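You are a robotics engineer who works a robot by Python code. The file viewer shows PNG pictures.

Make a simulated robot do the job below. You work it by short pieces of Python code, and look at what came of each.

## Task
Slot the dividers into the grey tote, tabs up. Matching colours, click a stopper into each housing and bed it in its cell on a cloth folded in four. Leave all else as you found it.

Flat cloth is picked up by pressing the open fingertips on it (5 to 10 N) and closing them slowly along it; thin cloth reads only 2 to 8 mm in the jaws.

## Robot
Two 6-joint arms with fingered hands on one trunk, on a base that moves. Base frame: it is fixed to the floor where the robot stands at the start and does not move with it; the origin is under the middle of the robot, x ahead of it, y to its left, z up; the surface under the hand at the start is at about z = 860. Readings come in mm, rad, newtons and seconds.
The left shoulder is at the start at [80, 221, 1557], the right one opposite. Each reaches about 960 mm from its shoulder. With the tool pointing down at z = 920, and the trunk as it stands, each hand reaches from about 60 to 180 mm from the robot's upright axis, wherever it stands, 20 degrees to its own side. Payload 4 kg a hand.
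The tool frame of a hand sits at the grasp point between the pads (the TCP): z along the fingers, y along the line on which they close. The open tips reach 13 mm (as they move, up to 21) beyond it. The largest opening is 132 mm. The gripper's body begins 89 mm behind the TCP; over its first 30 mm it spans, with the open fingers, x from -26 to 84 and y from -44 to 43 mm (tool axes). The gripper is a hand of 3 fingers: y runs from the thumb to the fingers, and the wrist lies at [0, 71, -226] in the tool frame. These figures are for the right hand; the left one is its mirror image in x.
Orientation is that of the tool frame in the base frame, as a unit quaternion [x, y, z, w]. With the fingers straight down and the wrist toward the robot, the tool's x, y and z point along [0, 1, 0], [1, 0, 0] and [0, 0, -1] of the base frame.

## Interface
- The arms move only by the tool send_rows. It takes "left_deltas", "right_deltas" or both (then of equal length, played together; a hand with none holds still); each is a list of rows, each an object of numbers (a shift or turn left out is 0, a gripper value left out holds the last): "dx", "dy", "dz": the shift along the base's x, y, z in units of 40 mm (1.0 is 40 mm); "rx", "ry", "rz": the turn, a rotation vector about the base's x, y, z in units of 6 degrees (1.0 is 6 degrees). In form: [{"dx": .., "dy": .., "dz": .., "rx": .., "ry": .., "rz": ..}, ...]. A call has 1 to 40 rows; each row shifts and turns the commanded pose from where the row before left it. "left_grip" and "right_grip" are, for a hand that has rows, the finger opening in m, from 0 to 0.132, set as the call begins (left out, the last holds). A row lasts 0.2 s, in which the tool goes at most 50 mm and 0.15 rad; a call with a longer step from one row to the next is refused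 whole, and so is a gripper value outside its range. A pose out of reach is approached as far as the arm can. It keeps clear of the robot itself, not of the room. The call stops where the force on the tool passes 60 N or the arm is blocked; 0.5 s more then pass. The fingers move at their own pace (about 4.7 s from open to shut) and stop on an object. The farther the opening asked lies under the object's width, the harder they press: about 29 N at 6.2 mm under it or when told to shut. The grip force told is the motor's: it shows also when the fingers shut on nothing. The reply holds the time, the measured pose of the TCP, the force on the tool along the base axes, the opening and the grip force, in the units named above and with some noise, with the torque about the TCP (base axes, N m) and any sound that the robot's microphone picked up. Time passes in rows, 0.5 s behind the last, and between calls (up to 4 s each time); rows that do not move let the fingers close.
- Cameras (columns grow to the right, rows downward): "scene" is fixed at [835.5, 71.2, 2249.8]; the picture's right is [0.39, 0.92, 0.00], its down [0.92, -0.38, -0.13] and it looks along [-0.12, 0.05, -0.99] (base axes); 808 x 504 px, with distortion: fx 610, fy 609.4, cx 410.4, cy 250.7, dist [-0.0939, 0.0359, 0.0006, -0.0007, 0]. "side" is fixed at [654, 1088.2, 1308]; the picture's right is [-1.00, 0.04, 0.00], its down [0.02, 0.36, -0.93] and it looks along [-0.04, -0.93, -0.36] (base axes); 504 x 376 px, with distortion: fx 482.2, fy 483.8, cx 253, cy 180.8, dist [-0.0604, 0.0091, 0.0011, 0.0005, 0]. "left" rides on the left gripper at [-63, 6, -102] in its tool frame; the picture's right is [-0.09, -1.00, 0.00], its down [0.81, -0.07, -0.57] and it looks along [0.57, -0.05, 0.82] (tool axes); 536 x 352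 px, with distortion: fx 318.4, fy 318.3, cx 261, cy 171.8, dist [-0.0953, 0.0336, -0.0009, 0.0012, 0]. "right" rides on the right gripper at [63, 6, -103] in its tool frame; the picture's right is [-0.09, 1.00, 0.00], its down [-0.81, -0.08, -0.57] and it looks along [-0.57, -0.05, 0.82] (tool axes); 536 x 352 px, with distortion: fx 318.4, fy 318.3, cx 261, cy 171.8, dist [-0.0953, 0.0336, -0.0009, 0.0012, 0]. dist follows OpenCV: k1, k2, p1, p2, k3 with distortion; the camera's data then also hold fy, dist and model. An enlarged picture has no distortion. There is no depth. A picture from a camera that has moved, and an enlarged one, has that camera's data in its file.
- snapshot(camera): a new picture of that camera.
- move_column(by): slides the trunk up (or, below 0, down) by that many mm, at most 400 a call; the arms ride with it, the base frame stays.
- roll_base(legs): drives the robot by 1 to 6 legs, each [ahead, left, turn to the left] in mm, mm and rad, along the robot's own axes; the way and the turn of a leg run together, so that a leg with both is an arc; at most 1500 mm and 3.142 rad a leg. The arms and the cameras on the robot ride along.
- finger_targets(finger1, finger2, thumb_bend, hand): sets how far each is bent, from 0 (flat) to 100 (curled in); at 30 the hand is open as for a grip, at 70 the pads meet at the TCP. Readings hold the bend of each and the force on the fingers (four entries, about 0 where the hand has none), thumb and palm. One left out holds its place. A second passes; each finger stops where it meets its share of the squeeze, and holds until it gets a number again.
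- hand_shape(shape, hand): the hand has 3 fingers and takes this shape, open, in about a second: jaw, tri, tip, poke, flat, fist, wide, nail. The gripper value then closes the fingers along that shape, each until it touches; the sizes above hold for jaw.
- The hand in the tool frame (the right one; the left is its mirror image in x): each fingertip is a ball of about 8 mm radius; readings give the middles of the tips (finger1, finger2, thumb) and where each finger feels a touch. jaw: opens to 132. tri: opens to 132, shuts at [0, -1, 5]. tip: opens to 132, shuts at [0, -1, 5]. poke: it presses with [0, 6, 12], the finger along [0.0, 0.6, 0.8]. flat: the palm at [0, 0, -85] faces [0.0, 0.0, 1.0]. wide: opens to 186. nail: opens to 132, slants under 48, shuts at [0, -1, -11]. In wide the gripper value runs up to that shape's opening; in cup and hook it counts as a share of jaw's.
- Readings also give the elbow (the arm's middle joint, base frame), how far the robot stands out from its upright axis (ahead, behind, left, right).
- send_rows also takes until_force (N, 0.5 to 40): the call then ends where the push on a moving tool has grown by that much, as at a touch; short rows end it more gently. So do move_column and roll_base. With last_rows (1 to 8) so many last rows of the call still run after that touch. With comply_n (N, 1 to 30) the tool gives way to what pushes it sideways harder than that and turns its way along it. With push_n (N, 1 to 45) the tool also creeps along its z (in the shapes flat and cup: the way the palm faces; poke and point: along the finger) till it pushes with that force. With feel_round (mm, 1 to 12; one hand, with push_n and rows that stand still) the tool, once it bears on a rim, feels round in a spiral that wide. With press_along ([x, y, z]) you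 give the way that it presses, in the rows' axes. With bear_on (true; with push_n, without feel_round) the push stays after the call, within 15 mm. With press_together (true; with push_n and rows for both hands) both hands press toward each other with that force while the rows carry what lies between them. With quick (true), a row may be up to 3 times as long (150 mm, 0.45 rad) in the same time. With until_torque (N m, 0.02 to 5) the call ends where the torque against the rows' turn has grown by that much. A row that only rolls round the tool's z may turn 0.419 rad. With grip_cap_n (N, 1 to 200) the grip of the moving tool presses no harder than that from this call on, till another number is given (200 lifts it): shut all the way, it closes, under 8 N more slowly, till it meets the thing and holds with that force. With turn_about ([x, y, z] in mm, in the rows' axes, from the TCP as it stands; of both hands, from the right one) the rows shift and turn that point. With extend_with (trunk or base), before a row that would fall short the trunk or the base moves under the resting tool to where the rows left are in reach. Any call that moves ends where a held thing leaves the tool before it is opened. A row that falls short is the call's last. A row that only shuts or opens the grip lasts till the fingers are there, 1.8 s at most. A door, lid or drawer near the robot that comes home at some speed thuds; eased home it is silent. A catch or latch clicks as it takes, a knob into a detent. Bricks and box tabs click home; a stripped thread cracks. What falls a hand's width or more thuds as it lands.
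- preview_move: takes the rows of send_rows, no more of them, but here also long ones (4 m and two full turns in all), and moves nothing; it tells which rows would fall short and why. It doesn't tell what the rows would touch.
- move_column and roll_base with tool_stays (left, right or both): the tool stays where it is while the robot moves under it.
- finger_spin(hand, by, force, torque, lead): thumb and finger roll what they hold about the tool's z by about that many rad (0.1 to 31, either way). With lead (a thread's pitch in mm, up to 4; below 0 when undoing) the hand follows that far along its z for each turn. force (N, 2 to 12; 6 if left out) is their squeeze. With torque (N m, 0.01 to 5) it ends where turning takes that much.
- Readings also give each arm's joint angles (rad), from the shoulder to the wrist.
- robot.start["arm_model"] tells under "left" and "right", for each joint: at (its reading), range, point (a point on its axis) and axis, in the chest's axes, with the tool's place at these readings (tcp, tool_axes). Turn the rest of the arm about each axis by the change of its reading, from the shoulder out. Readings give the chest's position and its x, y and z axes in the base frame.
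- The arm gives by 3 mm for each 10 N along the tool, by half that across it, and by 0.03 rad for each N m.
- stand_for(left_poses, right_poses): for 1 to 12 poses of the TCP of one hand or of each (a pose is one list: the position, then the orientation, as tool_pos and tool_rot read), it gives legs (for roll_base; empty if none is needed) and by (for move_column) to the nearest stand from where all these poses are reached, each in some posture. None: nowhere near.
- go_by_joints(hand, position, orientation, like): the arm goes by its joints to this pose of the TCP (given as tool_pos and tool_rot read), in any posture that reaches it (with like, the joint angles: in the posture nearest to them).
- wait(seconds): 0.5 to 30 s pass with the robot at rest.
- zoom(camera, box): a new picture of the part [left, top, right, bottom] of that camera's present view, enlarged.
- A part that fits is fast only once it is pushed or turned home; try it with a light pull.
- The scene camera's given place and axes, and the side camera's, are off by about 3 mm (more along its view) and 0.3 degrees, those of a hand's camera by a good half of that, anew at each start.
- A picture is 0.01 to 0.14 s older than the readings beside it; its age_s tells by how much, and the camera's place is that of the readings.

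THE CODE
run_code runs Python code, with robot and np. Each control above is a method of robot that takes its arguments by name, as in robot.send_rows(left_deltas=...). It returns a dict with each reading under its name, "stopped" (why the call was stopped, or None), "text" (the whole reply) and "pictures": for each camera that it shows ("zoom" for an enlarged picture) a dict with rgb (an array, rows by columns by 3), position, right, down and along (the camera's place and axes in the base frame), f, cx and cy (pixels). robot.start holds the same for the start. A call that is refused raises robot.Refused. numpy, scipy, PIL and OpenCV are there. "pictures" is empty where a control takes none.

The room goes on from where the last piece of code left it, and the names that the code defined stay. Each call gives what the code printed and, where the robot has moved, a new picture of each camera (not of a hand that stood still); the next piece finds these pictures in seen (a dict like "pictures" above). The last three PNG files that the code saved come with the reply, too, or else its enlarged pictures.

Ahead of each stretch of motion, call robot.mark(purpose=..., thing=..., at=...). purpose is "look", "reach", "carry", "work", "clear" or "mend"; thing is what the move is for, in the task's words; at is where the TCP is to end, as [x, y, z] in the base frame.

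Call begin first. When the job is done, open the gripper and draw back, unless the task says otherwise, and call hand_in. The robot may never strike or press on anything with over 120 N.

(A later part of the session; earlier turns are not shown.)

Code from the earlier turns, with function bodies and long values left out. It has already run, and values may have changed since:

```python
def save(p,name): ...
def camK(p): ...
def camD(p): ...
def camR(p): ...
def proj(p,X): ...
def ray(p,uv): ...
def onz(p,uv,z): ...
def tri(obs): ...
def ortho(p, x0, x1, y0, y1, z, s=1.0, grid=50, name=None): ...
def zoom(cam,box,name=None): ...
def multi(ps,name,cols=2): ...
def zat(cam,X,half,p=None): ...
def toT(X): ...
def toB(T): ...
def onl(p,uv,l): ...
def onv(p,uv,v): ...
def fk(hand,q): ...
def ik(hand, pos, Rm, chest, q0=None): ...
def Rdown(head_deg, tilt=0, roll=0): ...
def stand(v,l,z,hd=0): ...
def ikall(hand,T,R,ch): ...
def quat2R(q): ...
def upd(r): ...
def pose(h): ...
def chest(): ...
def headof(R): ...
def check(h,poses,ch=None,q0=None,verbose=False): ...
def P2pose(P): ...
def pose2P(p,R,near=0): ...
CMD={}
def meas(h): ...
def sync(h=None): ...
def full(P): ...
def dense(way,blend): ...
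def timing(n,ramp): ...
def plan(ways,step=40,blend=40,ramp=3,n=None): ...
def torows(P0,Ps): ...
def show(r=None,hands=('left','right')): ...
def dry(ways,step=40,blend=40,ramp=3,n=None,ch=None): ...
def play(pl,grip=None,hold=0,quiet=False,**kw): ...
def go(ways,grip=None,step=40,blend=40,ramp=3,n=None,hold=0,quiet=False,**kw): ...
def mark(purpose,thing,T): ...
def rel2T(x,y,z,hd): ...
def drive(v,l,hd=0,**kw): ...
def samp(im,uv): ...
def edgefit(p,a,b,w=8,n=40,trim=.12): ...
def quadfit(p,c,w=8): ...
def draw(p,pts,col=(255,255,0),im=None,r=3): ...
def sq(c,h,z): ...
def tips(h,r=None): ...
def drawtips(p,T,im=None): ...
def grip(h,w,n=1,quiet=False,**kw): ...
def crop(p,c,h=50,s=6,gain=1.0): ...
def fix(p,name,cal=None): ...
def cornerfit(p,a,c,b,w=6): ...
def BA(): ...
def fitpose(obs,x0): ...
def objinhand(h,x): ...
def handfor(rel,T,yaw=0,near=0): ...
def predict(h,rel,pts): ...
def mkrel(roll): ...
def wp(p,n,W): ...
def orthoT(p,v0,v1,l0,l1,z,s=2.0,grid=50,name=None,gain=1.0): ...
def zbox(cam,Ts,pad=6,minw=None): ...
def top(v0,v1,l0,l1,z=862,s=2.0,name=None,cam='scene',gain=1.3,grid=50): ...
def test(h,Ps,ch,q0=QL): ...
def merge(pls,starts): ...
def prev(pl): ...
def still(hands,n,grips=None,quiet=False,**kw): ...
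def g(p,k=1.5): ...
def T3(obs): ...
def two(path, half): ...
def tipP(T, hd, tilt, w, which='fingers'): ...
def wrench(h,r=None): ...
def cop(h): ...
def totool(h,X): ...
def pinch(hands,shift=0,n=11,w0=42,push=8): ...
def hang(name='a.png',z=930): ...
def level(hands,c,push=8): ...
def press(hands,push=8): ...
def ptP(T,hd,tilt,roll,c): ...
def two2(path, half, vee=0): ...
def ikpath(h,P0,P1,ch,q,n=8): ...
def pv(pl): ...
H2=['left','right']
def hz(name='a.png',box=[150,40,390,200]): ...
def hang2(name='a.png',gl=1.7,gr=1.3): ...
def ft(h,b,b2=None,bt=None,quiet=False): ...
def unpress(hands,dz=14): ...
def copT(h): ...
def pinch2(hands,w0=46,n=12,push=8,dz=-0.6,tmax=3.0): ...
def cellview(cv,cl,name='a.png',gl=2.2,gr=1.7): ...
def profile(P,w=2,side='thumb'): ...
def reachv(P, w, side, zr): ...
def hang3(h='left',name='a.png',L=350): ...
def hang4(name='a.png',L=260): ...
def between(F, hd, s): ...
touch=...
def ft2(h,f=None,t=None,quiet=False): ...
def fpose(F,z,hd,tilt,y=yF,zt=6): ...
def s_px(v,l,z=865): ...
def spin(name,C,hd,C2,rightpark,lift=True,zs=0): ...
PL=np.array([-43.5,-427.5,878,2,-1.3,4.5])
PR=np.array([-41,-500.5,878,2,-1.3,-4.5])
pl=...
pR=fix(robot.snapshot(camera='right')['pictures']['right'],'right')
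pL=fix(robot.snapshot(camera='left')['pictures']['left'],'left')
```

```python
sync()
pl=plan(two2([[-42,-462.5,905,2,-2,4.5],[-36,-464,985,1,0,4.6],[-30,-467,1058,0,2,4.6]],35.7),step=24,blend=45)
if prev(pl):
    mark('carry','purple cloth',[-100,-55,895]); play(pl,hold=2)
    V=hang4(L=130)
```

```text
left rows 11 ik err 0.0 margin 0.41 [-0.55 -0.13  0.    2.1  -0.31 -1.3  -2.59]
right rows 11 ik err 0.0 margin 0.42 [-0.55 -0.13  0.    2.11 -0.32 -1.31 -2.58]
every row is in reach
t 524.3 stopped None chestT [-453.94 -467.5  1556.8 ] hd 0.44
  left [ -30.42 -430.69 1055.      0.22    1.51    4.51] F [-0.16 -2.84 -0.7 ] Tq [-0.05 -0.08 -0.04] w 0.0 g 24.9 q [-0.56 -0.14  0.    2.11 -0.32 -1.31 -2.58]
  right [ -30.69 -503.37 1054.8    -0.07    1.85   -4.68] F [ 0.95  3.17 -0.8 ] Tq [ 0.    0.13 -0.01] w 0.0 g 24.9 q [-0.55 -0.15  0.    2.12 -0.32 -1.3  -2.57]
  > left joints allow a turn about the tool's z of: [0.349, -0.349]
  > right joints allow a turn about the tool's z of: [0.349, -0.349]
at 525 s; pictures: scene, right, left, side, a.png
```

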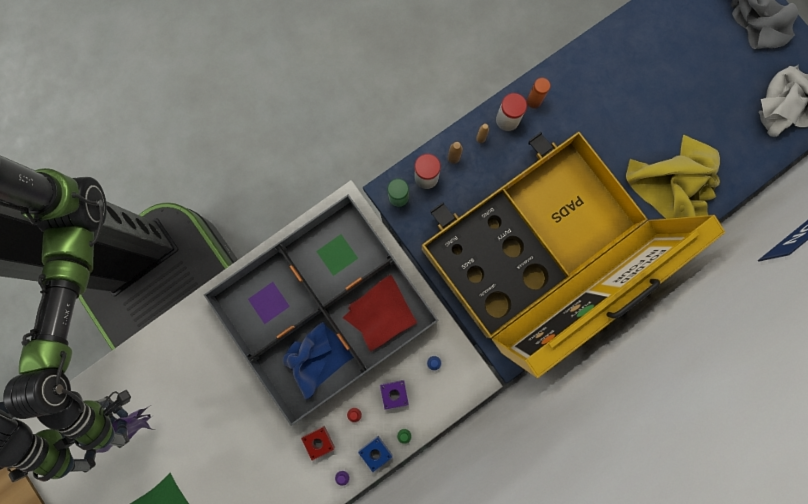

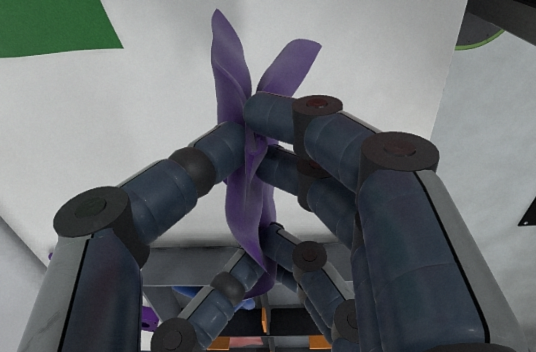

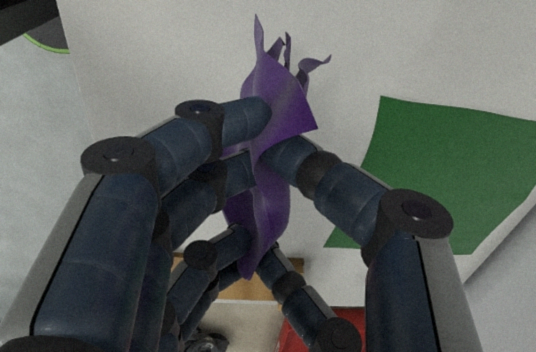

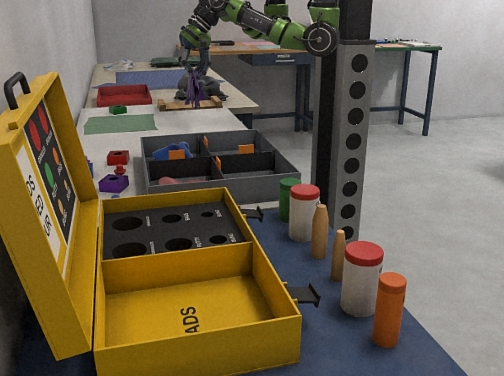

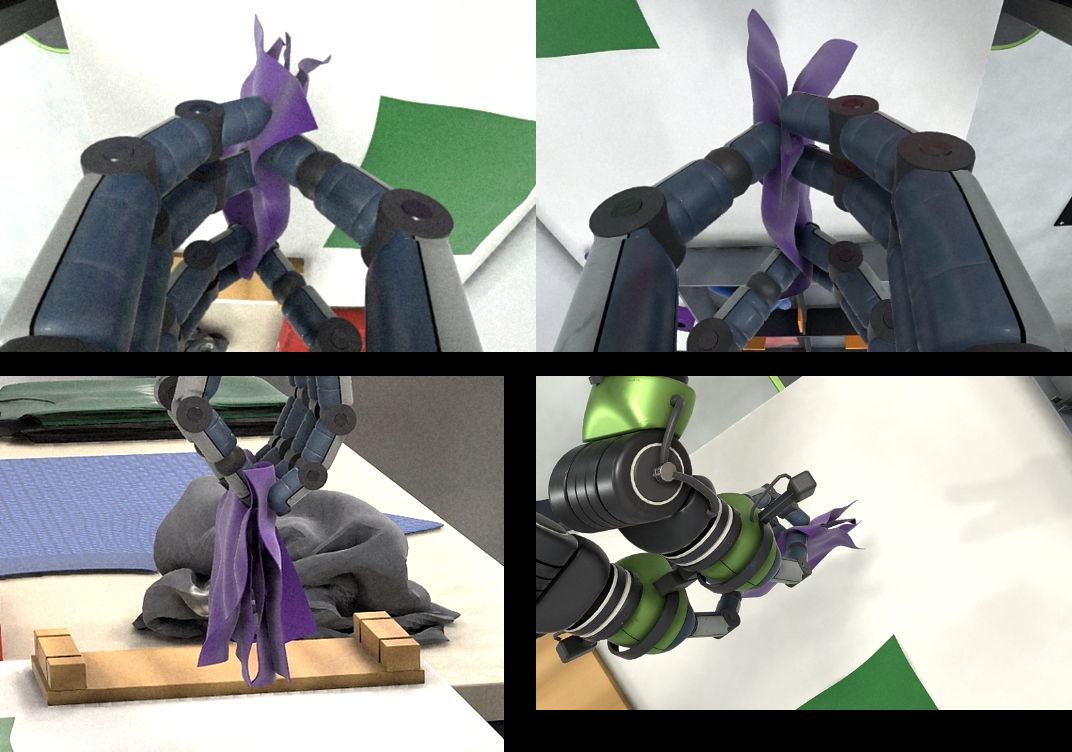

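```python
drive(-455,-85)
lc=-85.5
def layin_near(lc,vend=-60,dv=0):
    W=[[-140,lc,1056,0,-3,4.6],[-214+dv,lc,1045,0,-8,4.6],[-210+dv,lc,985,0,-12,4.6],[-165+dv,lc,967,0,-16,4.6],[-133+dv,lc,944,0,-20,4.6],[-108+dv,lc,912,0,-22,4.6],[-88+dv,lc,895,0,-21,4.6],[vend,lc,892,0,-13,4.6]]
    return plan(two2(W,36),step=22,blend=16)
pl=layin_near(lc)
for P in pl['left'][-14:]: print(P.round(0),'trail',round(reachv(P,2,'fingers',925)),'lead',round(reachv(P,2,'thumb',914.5)))
print(prev(pl))
top(-220,40,-220,40,925,3,'to.png',gain=1.5)
```

```text
t 527.7 stopped None chestT [-456.57 -100.84 1556.8 ] hd 0.34
  left [ -33.01  -63.83 1055.1     0.13    1.53    4.34] F [-1.05 -2.73 -0.6 ] Tq [-0.05 -0.21 -0.01] w 0.0 g 24.7 q [-0.56 -0.13  0.    2.11 -0.32 -1.31 -2.58]
  right [ -33.15 -136.43 1055.     -0.16    1.7    -4.86] F [-0.16  2.81  0.1 ] Tq [ 0.01 -0.01  0.02] w 0.0 g 25.3 q [-0.55 -0.15  0.    2.12 -0.32 -1.31 -2.57]
[-213.  -50. 1027.    0.   -9.    5.] trail 1000000000 lead -1000000000
[-211.  -50. 1006.    0.  -11.    5.] trail 1000000000 lead -1000000000
[-208.  -50.  986.    0.  -12.    5.] trail 1000000000 lead -1000000000
[-190.  -50.  977.    0.  -14.    5.] trail 1000000000 lead -1000000000
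[-170.  -50.  969.    0.  -16.    5.] trail 1000000000 lead -1000000000
[-153.  -50.  958.    0.  -18.    5.] trail 1000000000 lead -1000000000
[-136.  -50.  945.    0.  -20.    5.] trail 1000000000 lead -1000000000
[-122.  -50.  930.    0.  -21.    5.] trail -140 lead -110
[-109.  -50.  913.    0.  -22.    5.] trail -133 lead -68
[-93. -50. 899.   0. -21.   5.] trail -121 lead -33
[-79. -50. 894.   0. -18.   5.] trail -110 lead -18
[-70. -50. 893.   0. -16.   5.] trail -103 lead -11
[-63. -50. 892.   0. -14.   5.] trail -98 lead -6
[-60. -50. 892.   0. -13.   5.] trail -96 lead -4
left rows 24 ik err 0.0 margin 0.21 [-0.47 -0.1   0.    1.63 -0.17 -1.08 -2.6 ]
right rows 24 ik err 0.0 margin 0.25 [-0.54 -0.07  0.    1.59 -0.21 -1.09 -2.5 ]
every row is in reach
True
at 528 s; pictures: scene, right, left, side, to.png
```

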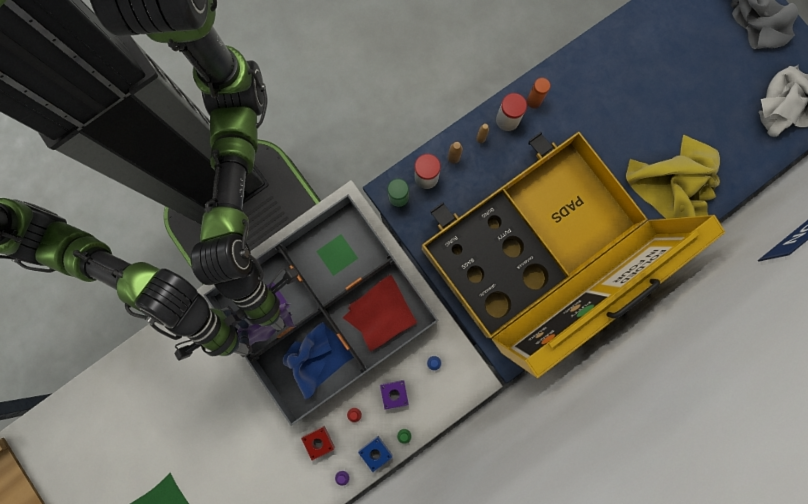

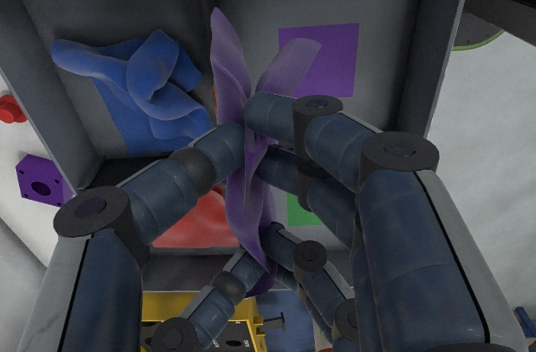

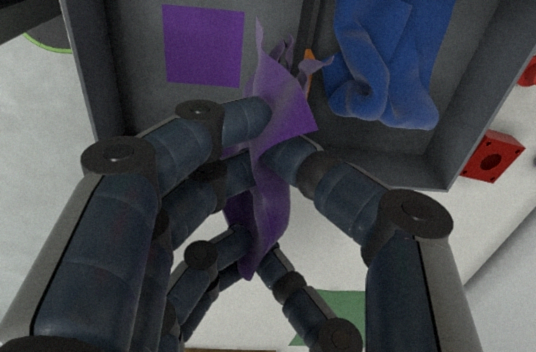

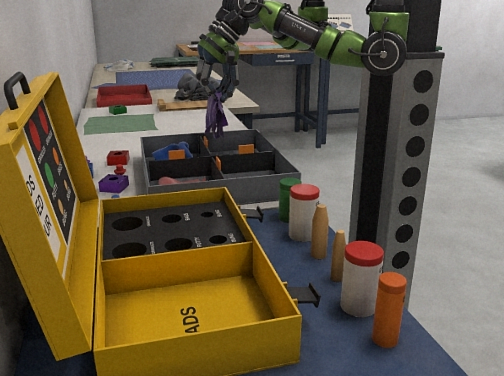

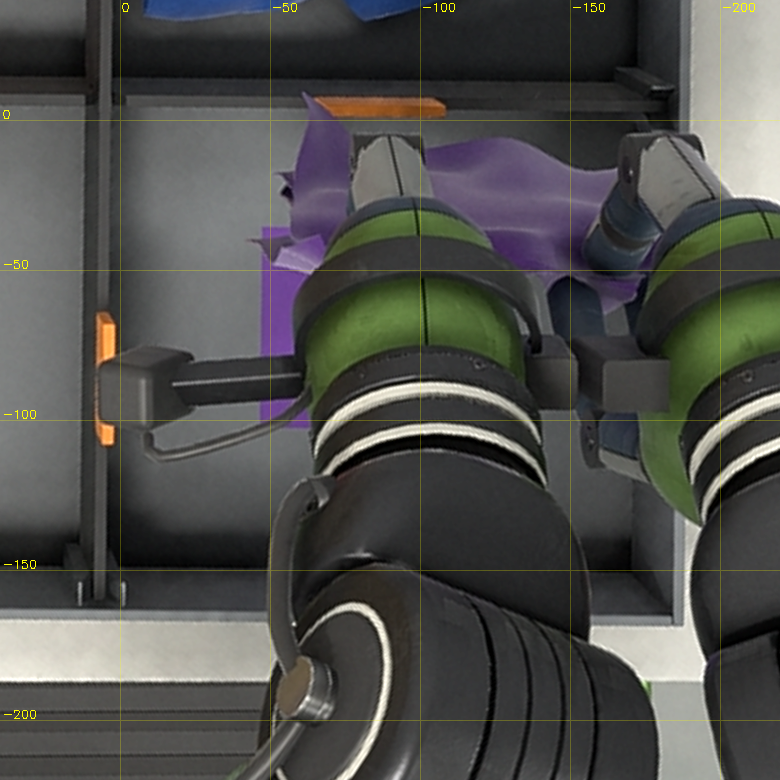

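```python
lc=-85; pl=layin_near(lc)
mark('carry','purple cloth',pl['left'][-1]); r=play(pl,hold=1)
cellview(-80,-91)
```

```text
t 532.9 stopped None chestT [-456.35  -96.88 1556.8 ] hd 0.34
  left [-60.1  -46.67 892.3   -0.2  -12.89   4.68] F [-0.56 -1.92 -0.6 ] Tq [-0.03 -0.12  0.01] w 0.0 g 24.7 q [-0.48 -0.11  0.    1.64 -0.17 -1.08 -2.59]
  right [ -60.47 -118.08  891.9     0.28  -12.87   -4.65] F [0.49 1.22 0.  ] Tq [ 0.12  0.07 -0.01] w 0.0 g 24.9 q [-0.54 -0.08  0.    1.61 -0.21 -1.09 -2.51]
  > left joints allow a turn about the tool's z of: [0.175, -0.349]
  > right joints allow a turn about the tool's z of: [0.349, -0.349]
at 533 s; pictures: scene, right, left, side, a.png
```

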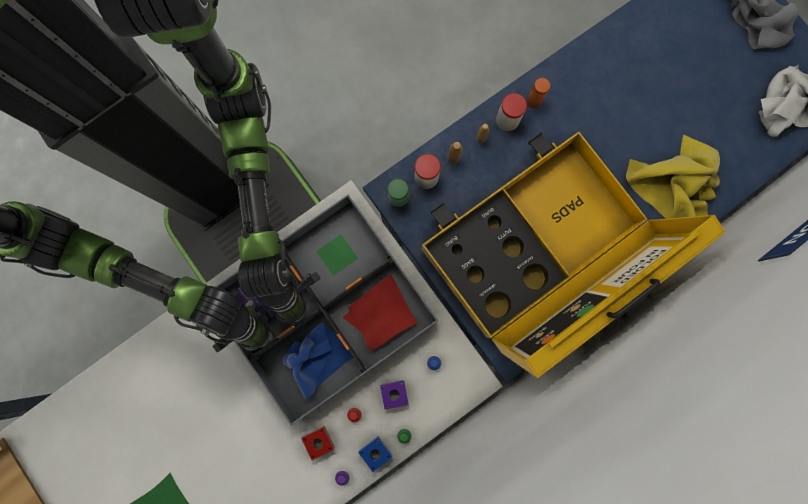

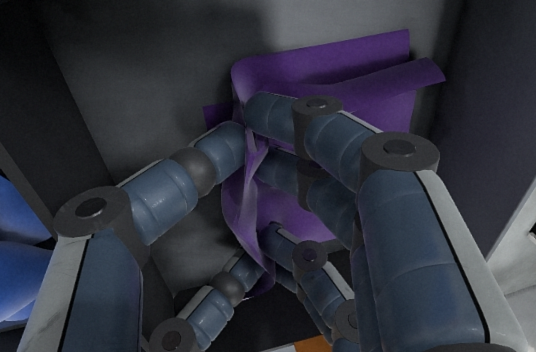

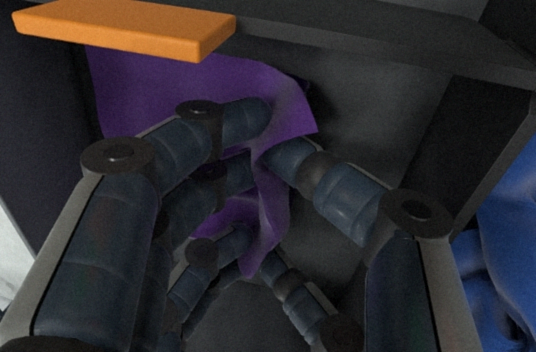

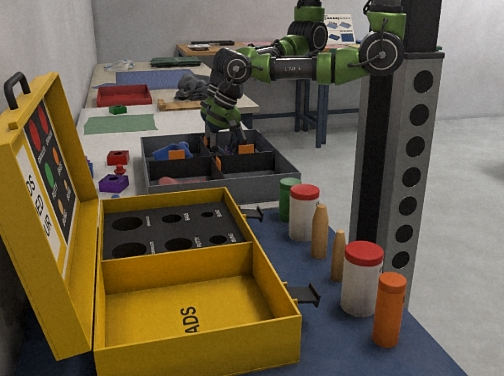

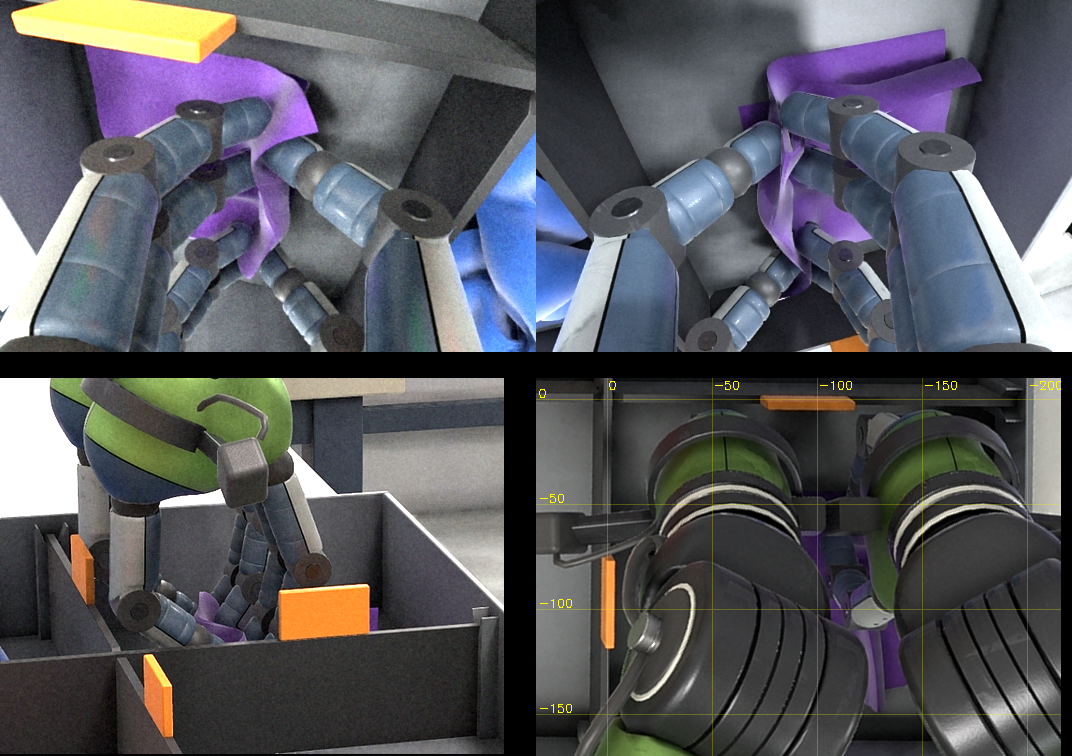

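```python
def comb(lc,vw,zr,name,zf=872.5):
    # vw: face of the wall ahead, zr: its top
    sync(); c0=(CMD['left']+CMD['right'])/2; W=[]
    for t in (-4,8,18,26):
        R=Rdown(0,t); zt=(R@np.array([0,16.5,4.8]))[2]-8-0.9
        z=max(zf-zt,889 if t<0 else 0)
        P=np.array([0,0,z,0,t,0.]); v=vw-6-reachv(P,20,'thumb',zr); W.append([v,lc,z,0,t,4.6])
    W+=[[W[-1][0]-1,lc,W[-1][2]+25,0,24,4.6],[W[-1][0]-12,lc,975,0,8,4.6]]
    print(np.round(W,0))
    pl=plan(two2(W,36),step=16,blend=4,n=15)
    pl={h:np.r_[CMD[h][None],CMD[h][None]+[0,0,0,0,1.5,0],p] for h,p in pl.items()}
    print([round(reachv(P,20,'thumb',zr)) for P in pl['left'] if P[2]<930], np.abs(np.diff(pl['left'][:,4])).max())
    return pl
pl=comb(-83.5,3,914.5,'purple cloth')
if prev(pl):
    mark('clear','purple cloth',pl['left'][-1]); play(pl,grip={'left':18,'right':18},hold=1)
cellview(-80,-91)
```

```text
[[-57. -84. 889.   0.  -4.   5.]
 [-47. -84. 888.   0.   8.   5.]
 [-39. -84. 891.   0.  18.   5.]
 [-35. -84. 893.   0.  26.   5.]
 [-36. -84. 918.   0.  24.   5.]
 [-47. -84. 975.   0.   8.   5.]]
[2, 0, 1, 0, -2, -3, -3, -3, -3, -3, -3, -8] 4.932882314187088
left rows 17 ik err 0.0 margin 0.40 [-0.59 -0.28  0.    1.96 -0.45 -0.96 -2.42]
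right rows 17 ik err 0.0 margin 0.49 [-0.66 -0.24  0.    1.93 -0.51 -1.01 -2.33]
every row is in reach
t 537.6 stopped None chestT [-457.1   -97.01 1556.8 ] hd 0.34
  left [-47.23 -47.44 974.7    0.18   7.6    4.82] F [-0.53  1.25 -0.5 ] Tq [-0.23 -0.11 -0.05] w 17.6 g 0.1 q [-0.59 -0.28  0.    1.97 -0.45 -0.97 -2.41]
  right [ -46.87 -119.64  975.4    -0.38    7.97   -4.74] F [-0.05  0.22  0.5 ] Tq [-0.04  0.01 -0.04] w 19.1 g 0.0 q [-0.66 -0.24  0.    1.94 -0.51 -1.01 -2.32]
  > left joints allow a turn about the tool's z of: [0.349, -0.349]
  > right joints allow a turn about the tool's z of: [0.349, -0.349]
at 538 s; pictures: scene, right, left, side, a.png
```

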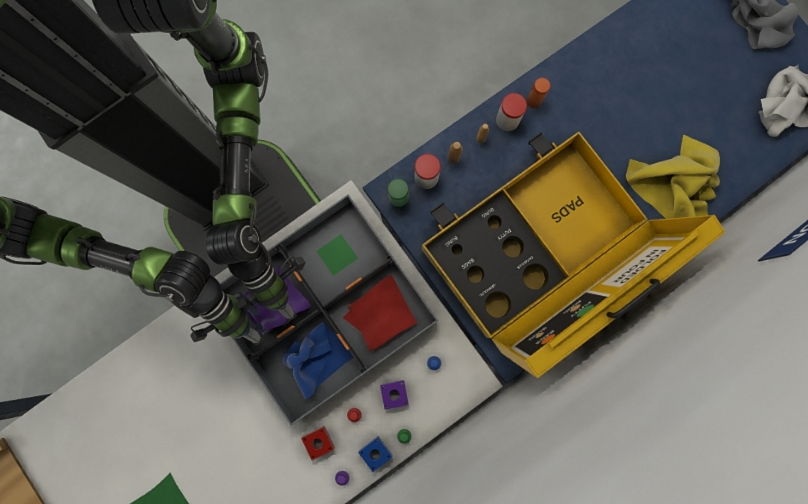

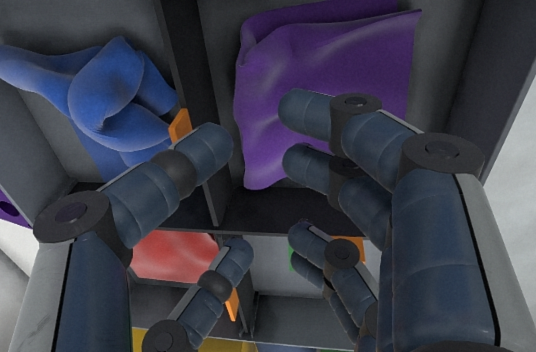

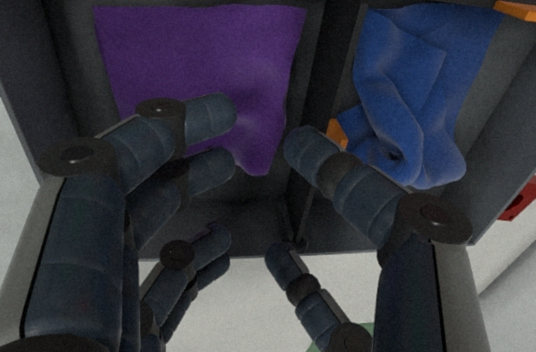

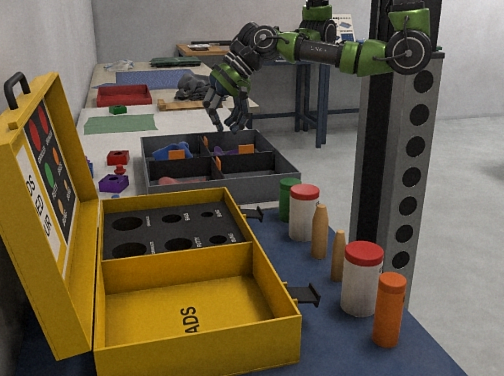

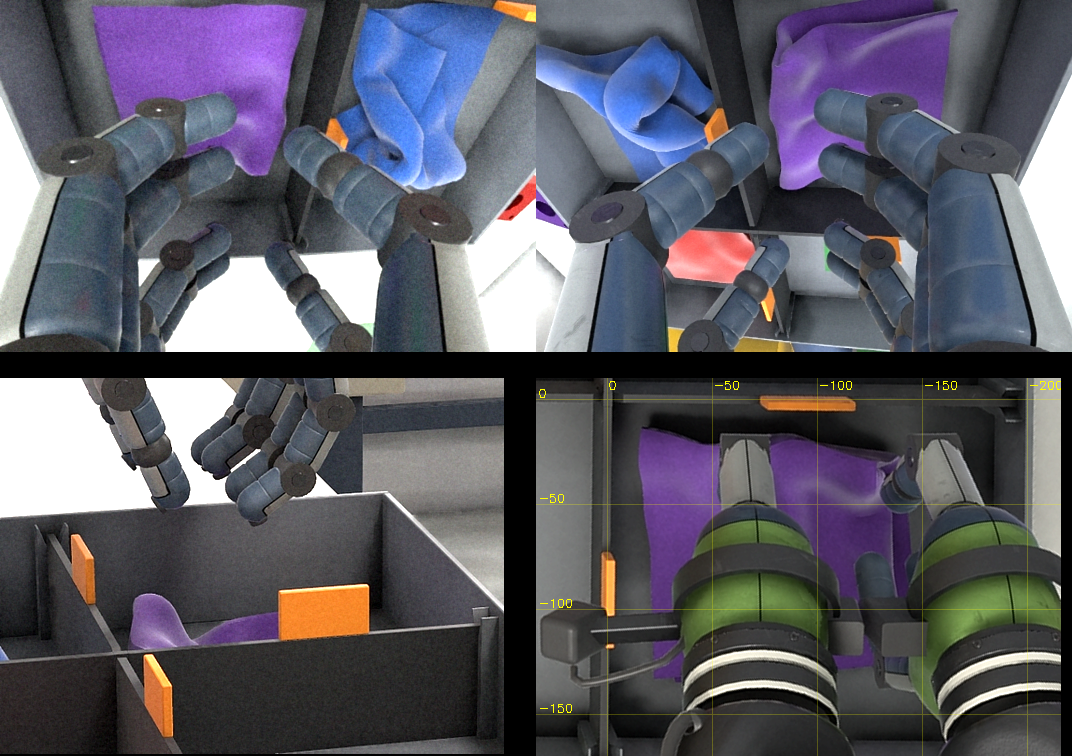

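```python
SC=zbox('scene',[[a_,b_,880] for a_ in (10,160) for b_ in (-150,0)])
a=fix(zoom('left',[335,0,535,200]),'left'); b=fix(zoom('right',[0,20,230,200]),'right')
im=orthoT(SC,10,160,-150,0,880,4,gain=2.0)
multi([g(a,3),g(b,2.2),im],'a.png',cols=3)
print(a['rgb'].shape,b['rgb'].shape)
for z in (872,880,890,900):
    X=onz(SC,[proj(SC,toB([91.5,-33.5,880]))[0]],z)[0]; print(z,toT(X).round(0),proj(a,X).round(0),proj(b,X).round(0))
```

```text
(351, 536, 3) (351, 536, 3)
872 [ 91. -34. 872.] [[350.  91.]] [[299. 271.]]
880 [ 91. -34. 880.] [[364.  96.]] [[291. 284.]]
890 [ 92. -32. 890.] [[382. 102.]] [[281. 300.]]
900 [ 93. -31. 900.] [[402. 108.]] [[270. 317.]]
at 538 s; pictures: a.png
```

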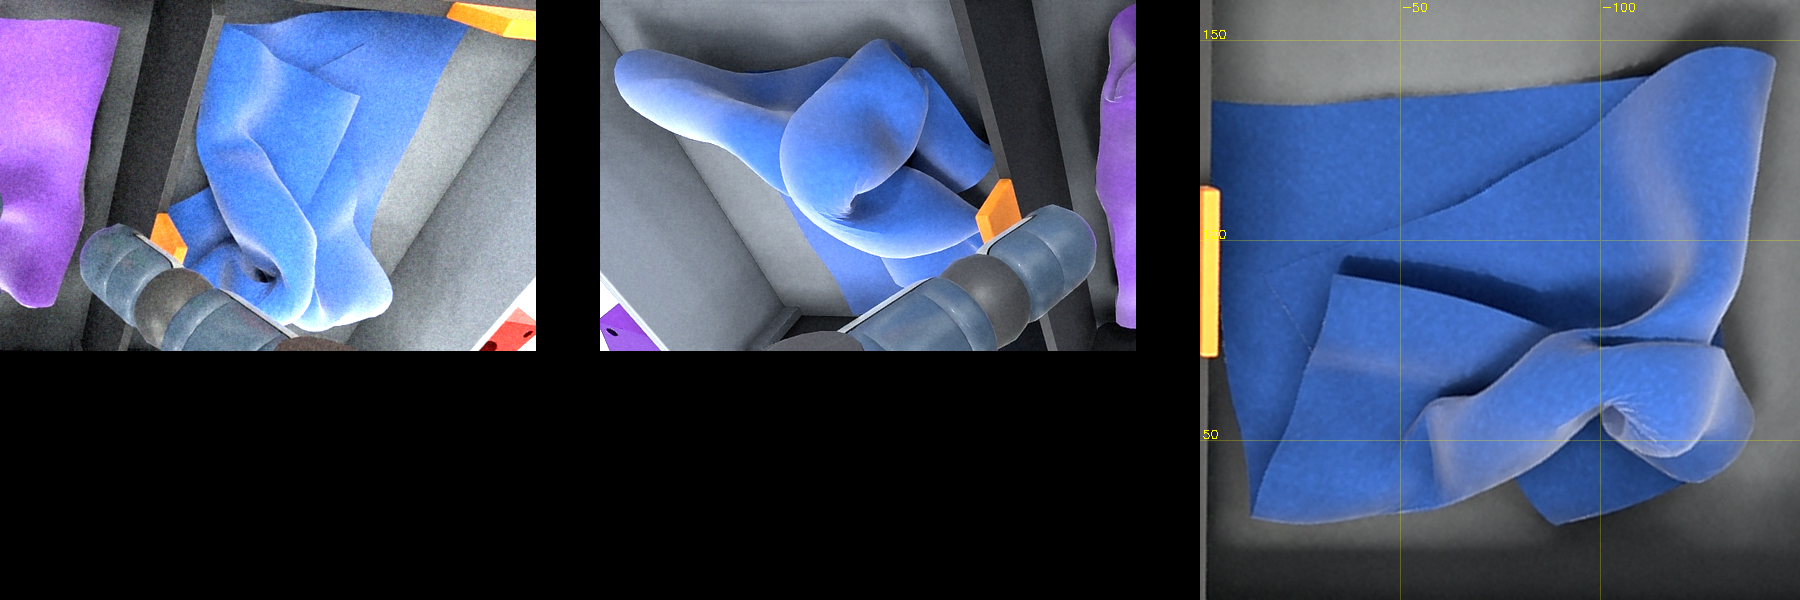

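```python
sync()
PL=np.array([84,-46,886,0,-0.4,0])
pl=plan({'left':[[60,-46,975,0,2,0],PL+[0,0,40,0,0,0],PL],'right':[[-45,-200,985,-8,4,-2],[-30,-300,1000,-18,0,0]]},step=26,blend=25)
if prev(pl):
    mark('mend','blue cloth',PL); r=play(pl,grip={'left':22,'right':27},hold=1)
multi([g(robot.snapshot(camera='left')['pictures']['left'],2.5),g(zoom('left',[120,20,420,220]),2.8)],'a.png')
top(-180,10,-200,10,872,4,'p1.png',gain=1.8)
```

```text
left rows 11 ik err 0.0 margin 0.36 [-0.41  0.16  0.    1.28 -0.35 -0.82 -2.58]
right rows 11 ik err 0.0 margin 0.34 [-0.14 -0.25  0.    2.05 -0.31 -1.17 -2.66]
every row is in reach
t 540.3 stopped None chestT [-455.91  -97.6  1556.8 ] hd 0.34
  left [ 83.73 -45.81 886.     0.07  -0.16  -0.02] F [ 0.   0.  -0.2] Tq [-0.   -0.02  0.03] w 22.2 g 0.1 q [-0.41  0.14  0.    1.31 -0.36 -0.83 -2.57]
  right [ -30.37 -300.03  999.9   -17.71    0.01    0.16] F [-0.29 -0.34 -0.1 ] Tq [ 0.06 -0.06  0.  ] w 28.5 g 0.0 q [-0.14 -0.26  0.    2.06 -0.31 -1.17 -2.66]
  > left joints allow a turn about the tool's z of: [0.175, -5.76]
  > right joints allow a turn about the tool's z of: [1.396, -0.175]
at 540 s; pictures: scene, right, left, side, a.png, p1.png
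```

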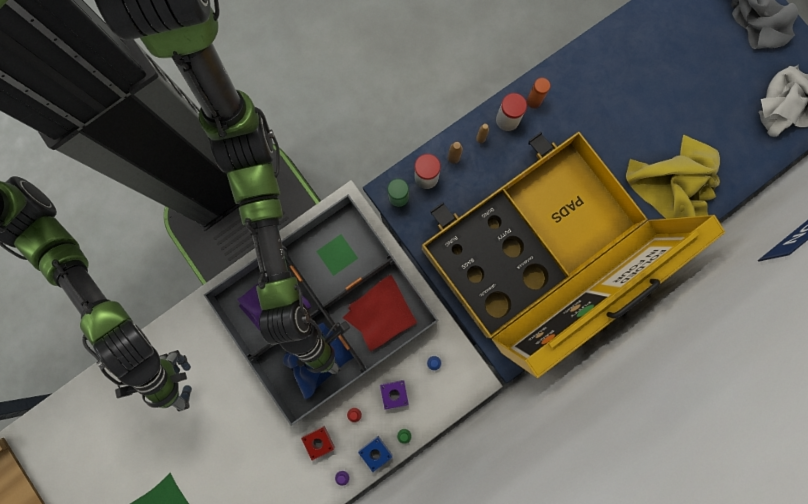

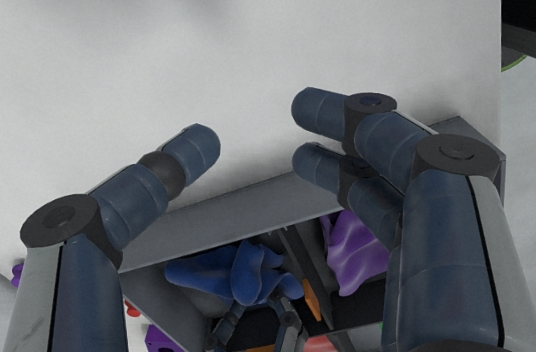

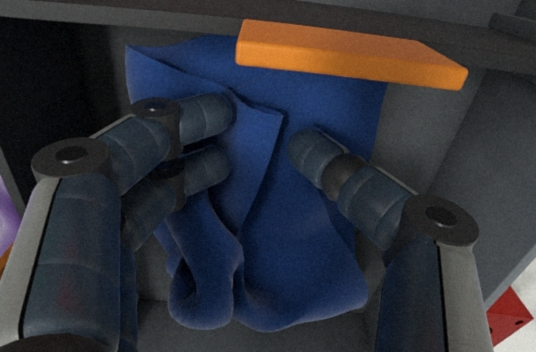

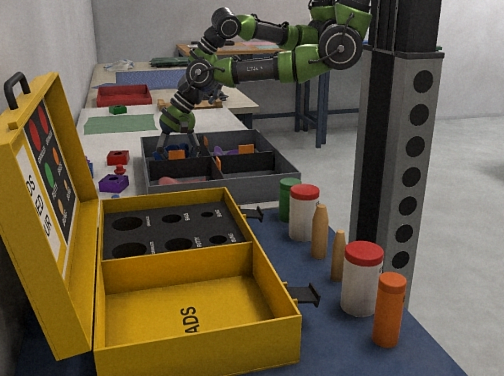

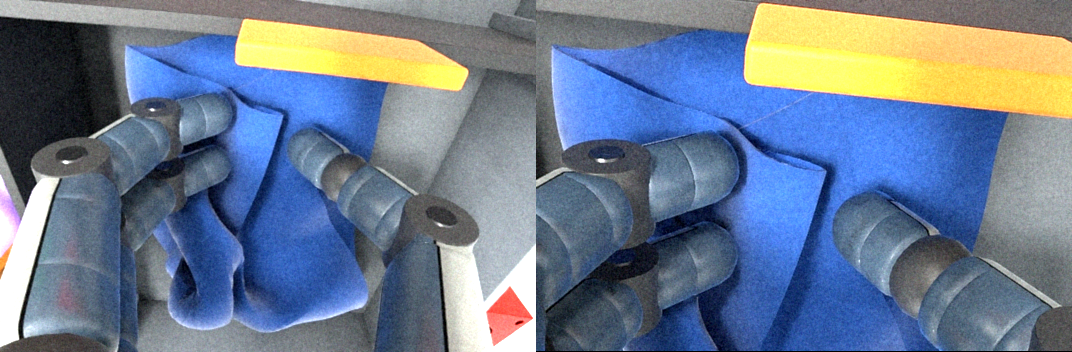

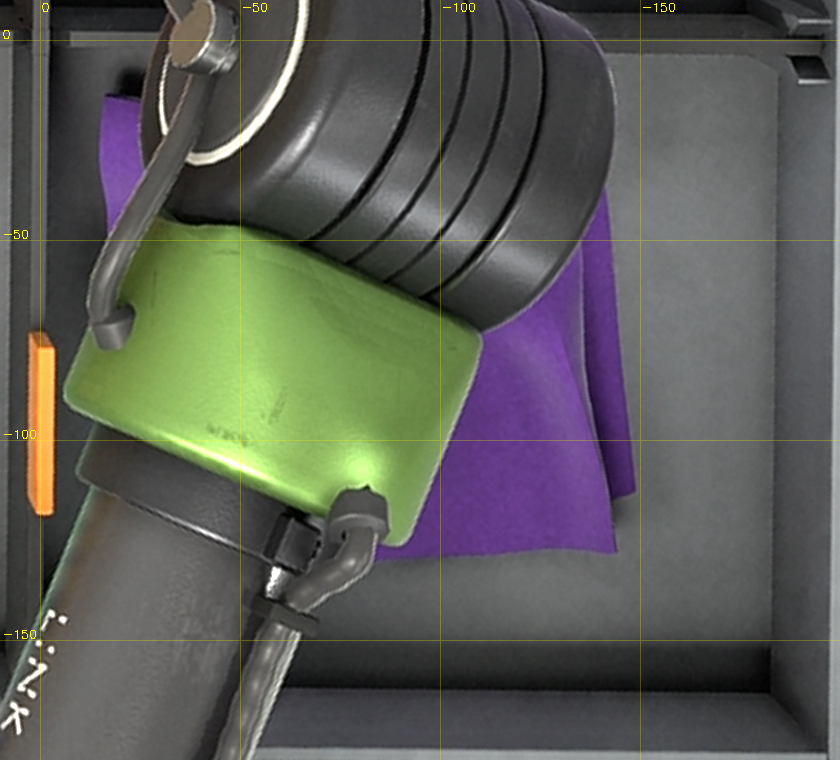

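```python
c=touch(['left'],5,6)
pinch(['left'],shift=5,n=8,w0=22,push=5)
multi([g(robot.snapshot(camera='left')['pictures']['left'],2.5),g(zoom('left',[160,50,380,195]),2.8)],'a.png')
```

```text
{'left': ('cop', np.float64(15.7), 'F', np.float64(-7.0), array([ 83.95, -46.17, 879.  ,  -0.01,  -0.07,  -0.09]), 23.4)}
t 543.7 stopped None chestT [-456.63  -97.64 1556.8 ] hd 0.34
  left [ 89.22 -46.49 880.2    0.07   0.16   0.02] F [-0.96 -0.6   3.6 ] Tq [ 0.1  -0.07  0.03] w 0.0 g 24.6 q [-0.41  0.16  0.    1.26 -0.36 -0.8  -2.57]
  > left joints allow a turn about the tool's z of: [0.175, -2.269]
left [[-12.1, 8.1, 5.5], [12.3, 9.3, 4.7], [-0.2, -4.5, 4.2]]
at 544 s; pictures: scene, left, side, a.png
```

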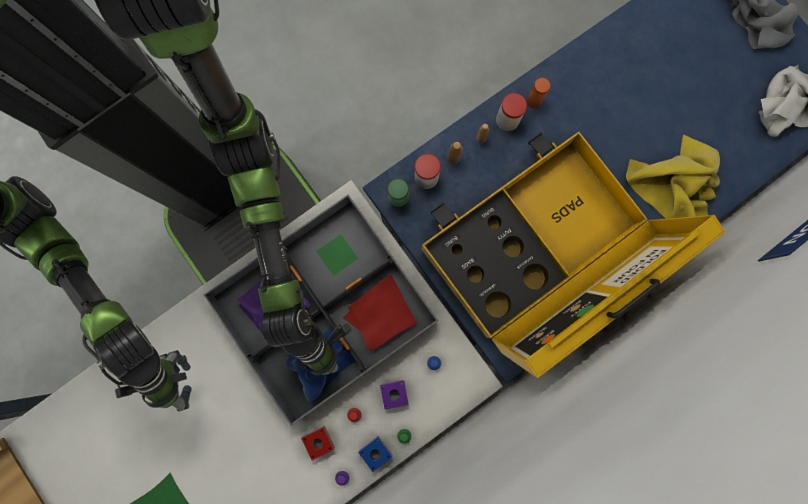

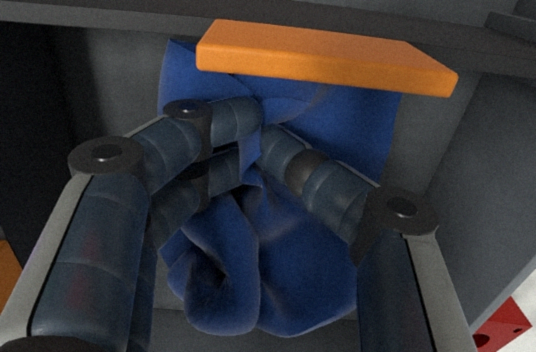

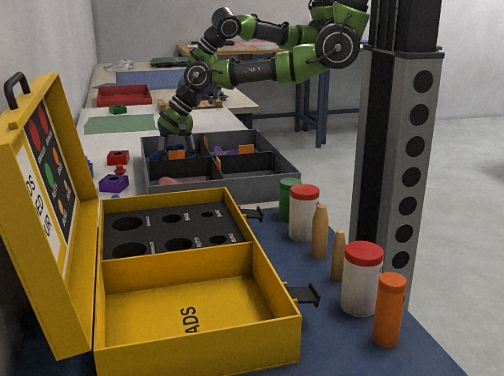

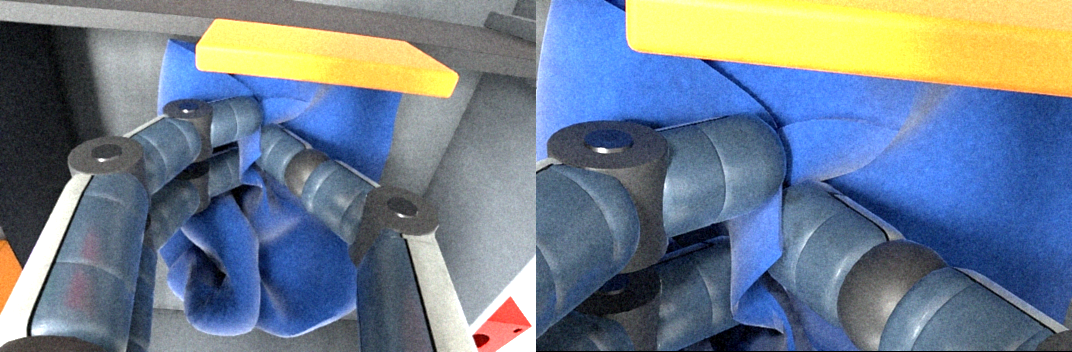

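```python
sync('left')
pl=plan({'left':[[88,-55,940,2,0,0],[85,-80,1060,4,5,0],[65,-80,1170,6,12,0],[30,-70,1235,8,16,0]]},step=28,blend=50)
if prev(pl):
    mark('mend','blue cloth',pl['left'][-1]); r=play(pl,hold=2)
V=hang3(L=330)
```

```text
left rows 17 ik err 0.0 margin 0.30 [-0.64  0.18  0.    2.26 -0.62 -1.62 -2.67]
every row is in reach
t 547.7 stopped None chestT [-456.27  -97.83 1556.8 ] hd 0.34
  left [  29.47  -70.33 1232.4     7.87   15.34   -0.2 ] F [-1.27  0.71 -0.6 ] Tq [-0.13 -0.22 -0.06] w 0.0 g 24.9 q [-0.65  0.17  0.    2.27 -0.62 -1.63 -2.67]
  > left joints allow a turn about the tool's z of: [0.349, -0.698]
at 548 s; pictures: scene, left, side, a.png
```

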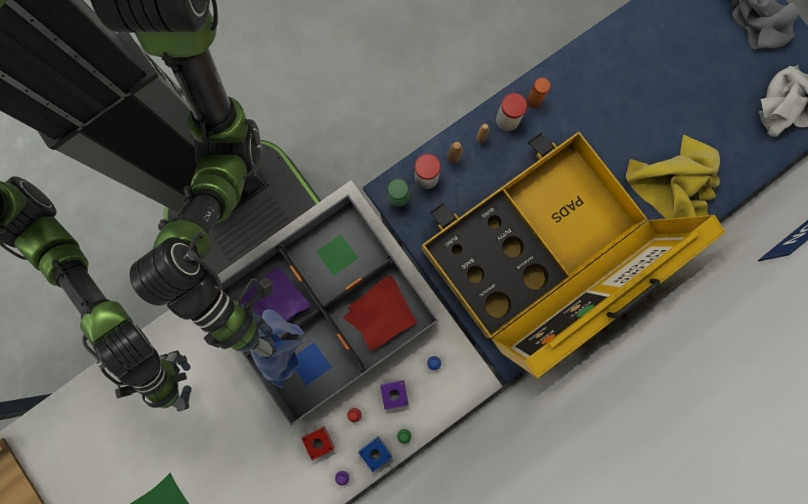

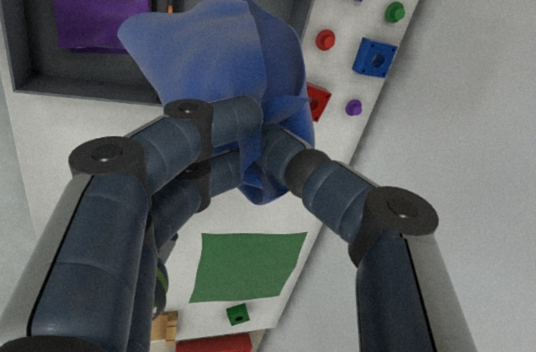

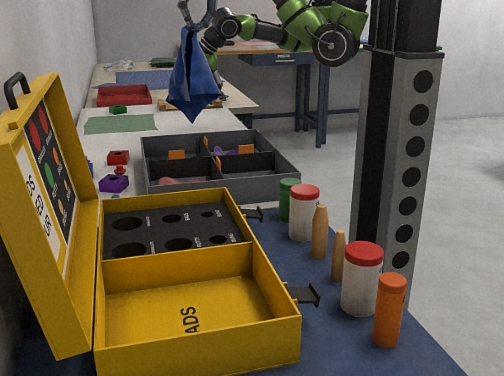

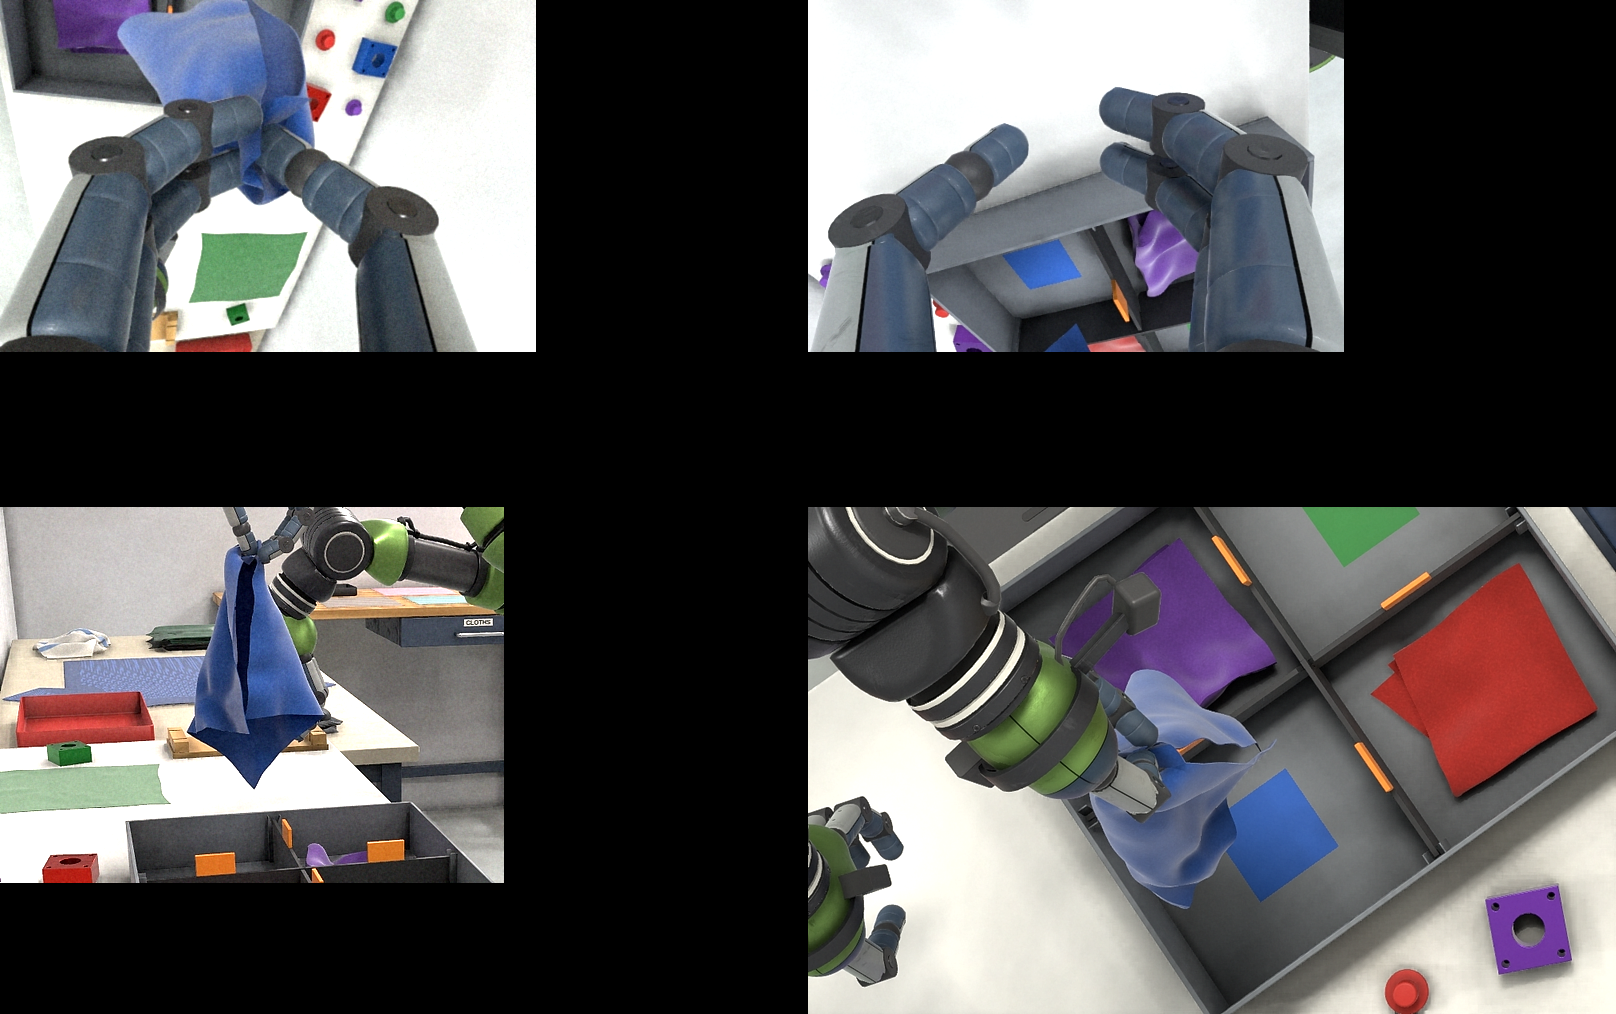

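```python
drive(-455,-455)
V=hang3(L=330)
pl=plan({'left':[[-120,-430,1215,25,10,0],[-255,-470,1130,55,0,0],[-262,-490,990,88,0,0],[-250,-490,915,95,0,0],[-195,-470,897,95,0,0],[55,-300,893,95,0,0]],
         'right':[[-30,-740,1000,-25,0,0],[-30,-760,1000,-28,0,0]]},step=34,blend=40)
print(prev(pl)); print(np.abs(np.diff(pl['left'][:,3])).max())
```

```text
t 550.6 stopped None chestT [-453.97 -459.79 1556.8 ] hd 0.44
  left [  31.75 -427.97 1232.9     7.83   15.71   -0.47] F [-0.42  0.82 -0.6 ] Tq [-0.16 -0.07 -0.06] w 0.0 g 25.6 q [-0.65  0.17  0.    2.27 -0.62 -1.63 -2.67]
  right [ -27.74 -658.37  999.5   -17.55    0.01    0.16] F [ 0.07  0.29 -0.6 ] Tq [-0.05 -0.03 -0.03] w 28.5 g 0.0 q [-0.14 -0.26  0.    2.06 -0.32 -1.18 -2.66]
left rows 32 ik err 78.9 margin 0.00 [-0.3   0.24  0.    1.19 -0.65 -1.7  -1.19]
right rows 32 ik err 0.0 margin 0.21 [ 0.17 -0.25  0.    2.05 -0.23 -1.14 -2.79]
left hand would fall short: row 7, 8, 9, 10, 11, 12, 13, 14, 15, 16, 17 (row 7: joint 5 at its end (1 is at the shoulder); short by 27.0 mm and 0.087 rad; another posture of the arm reaches the last pose; with extend_with the robot looks for a place from which the rows are in reach)
False
5.742854001378262
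at 555 s; pictures: scene, right, left, side, a.png
```

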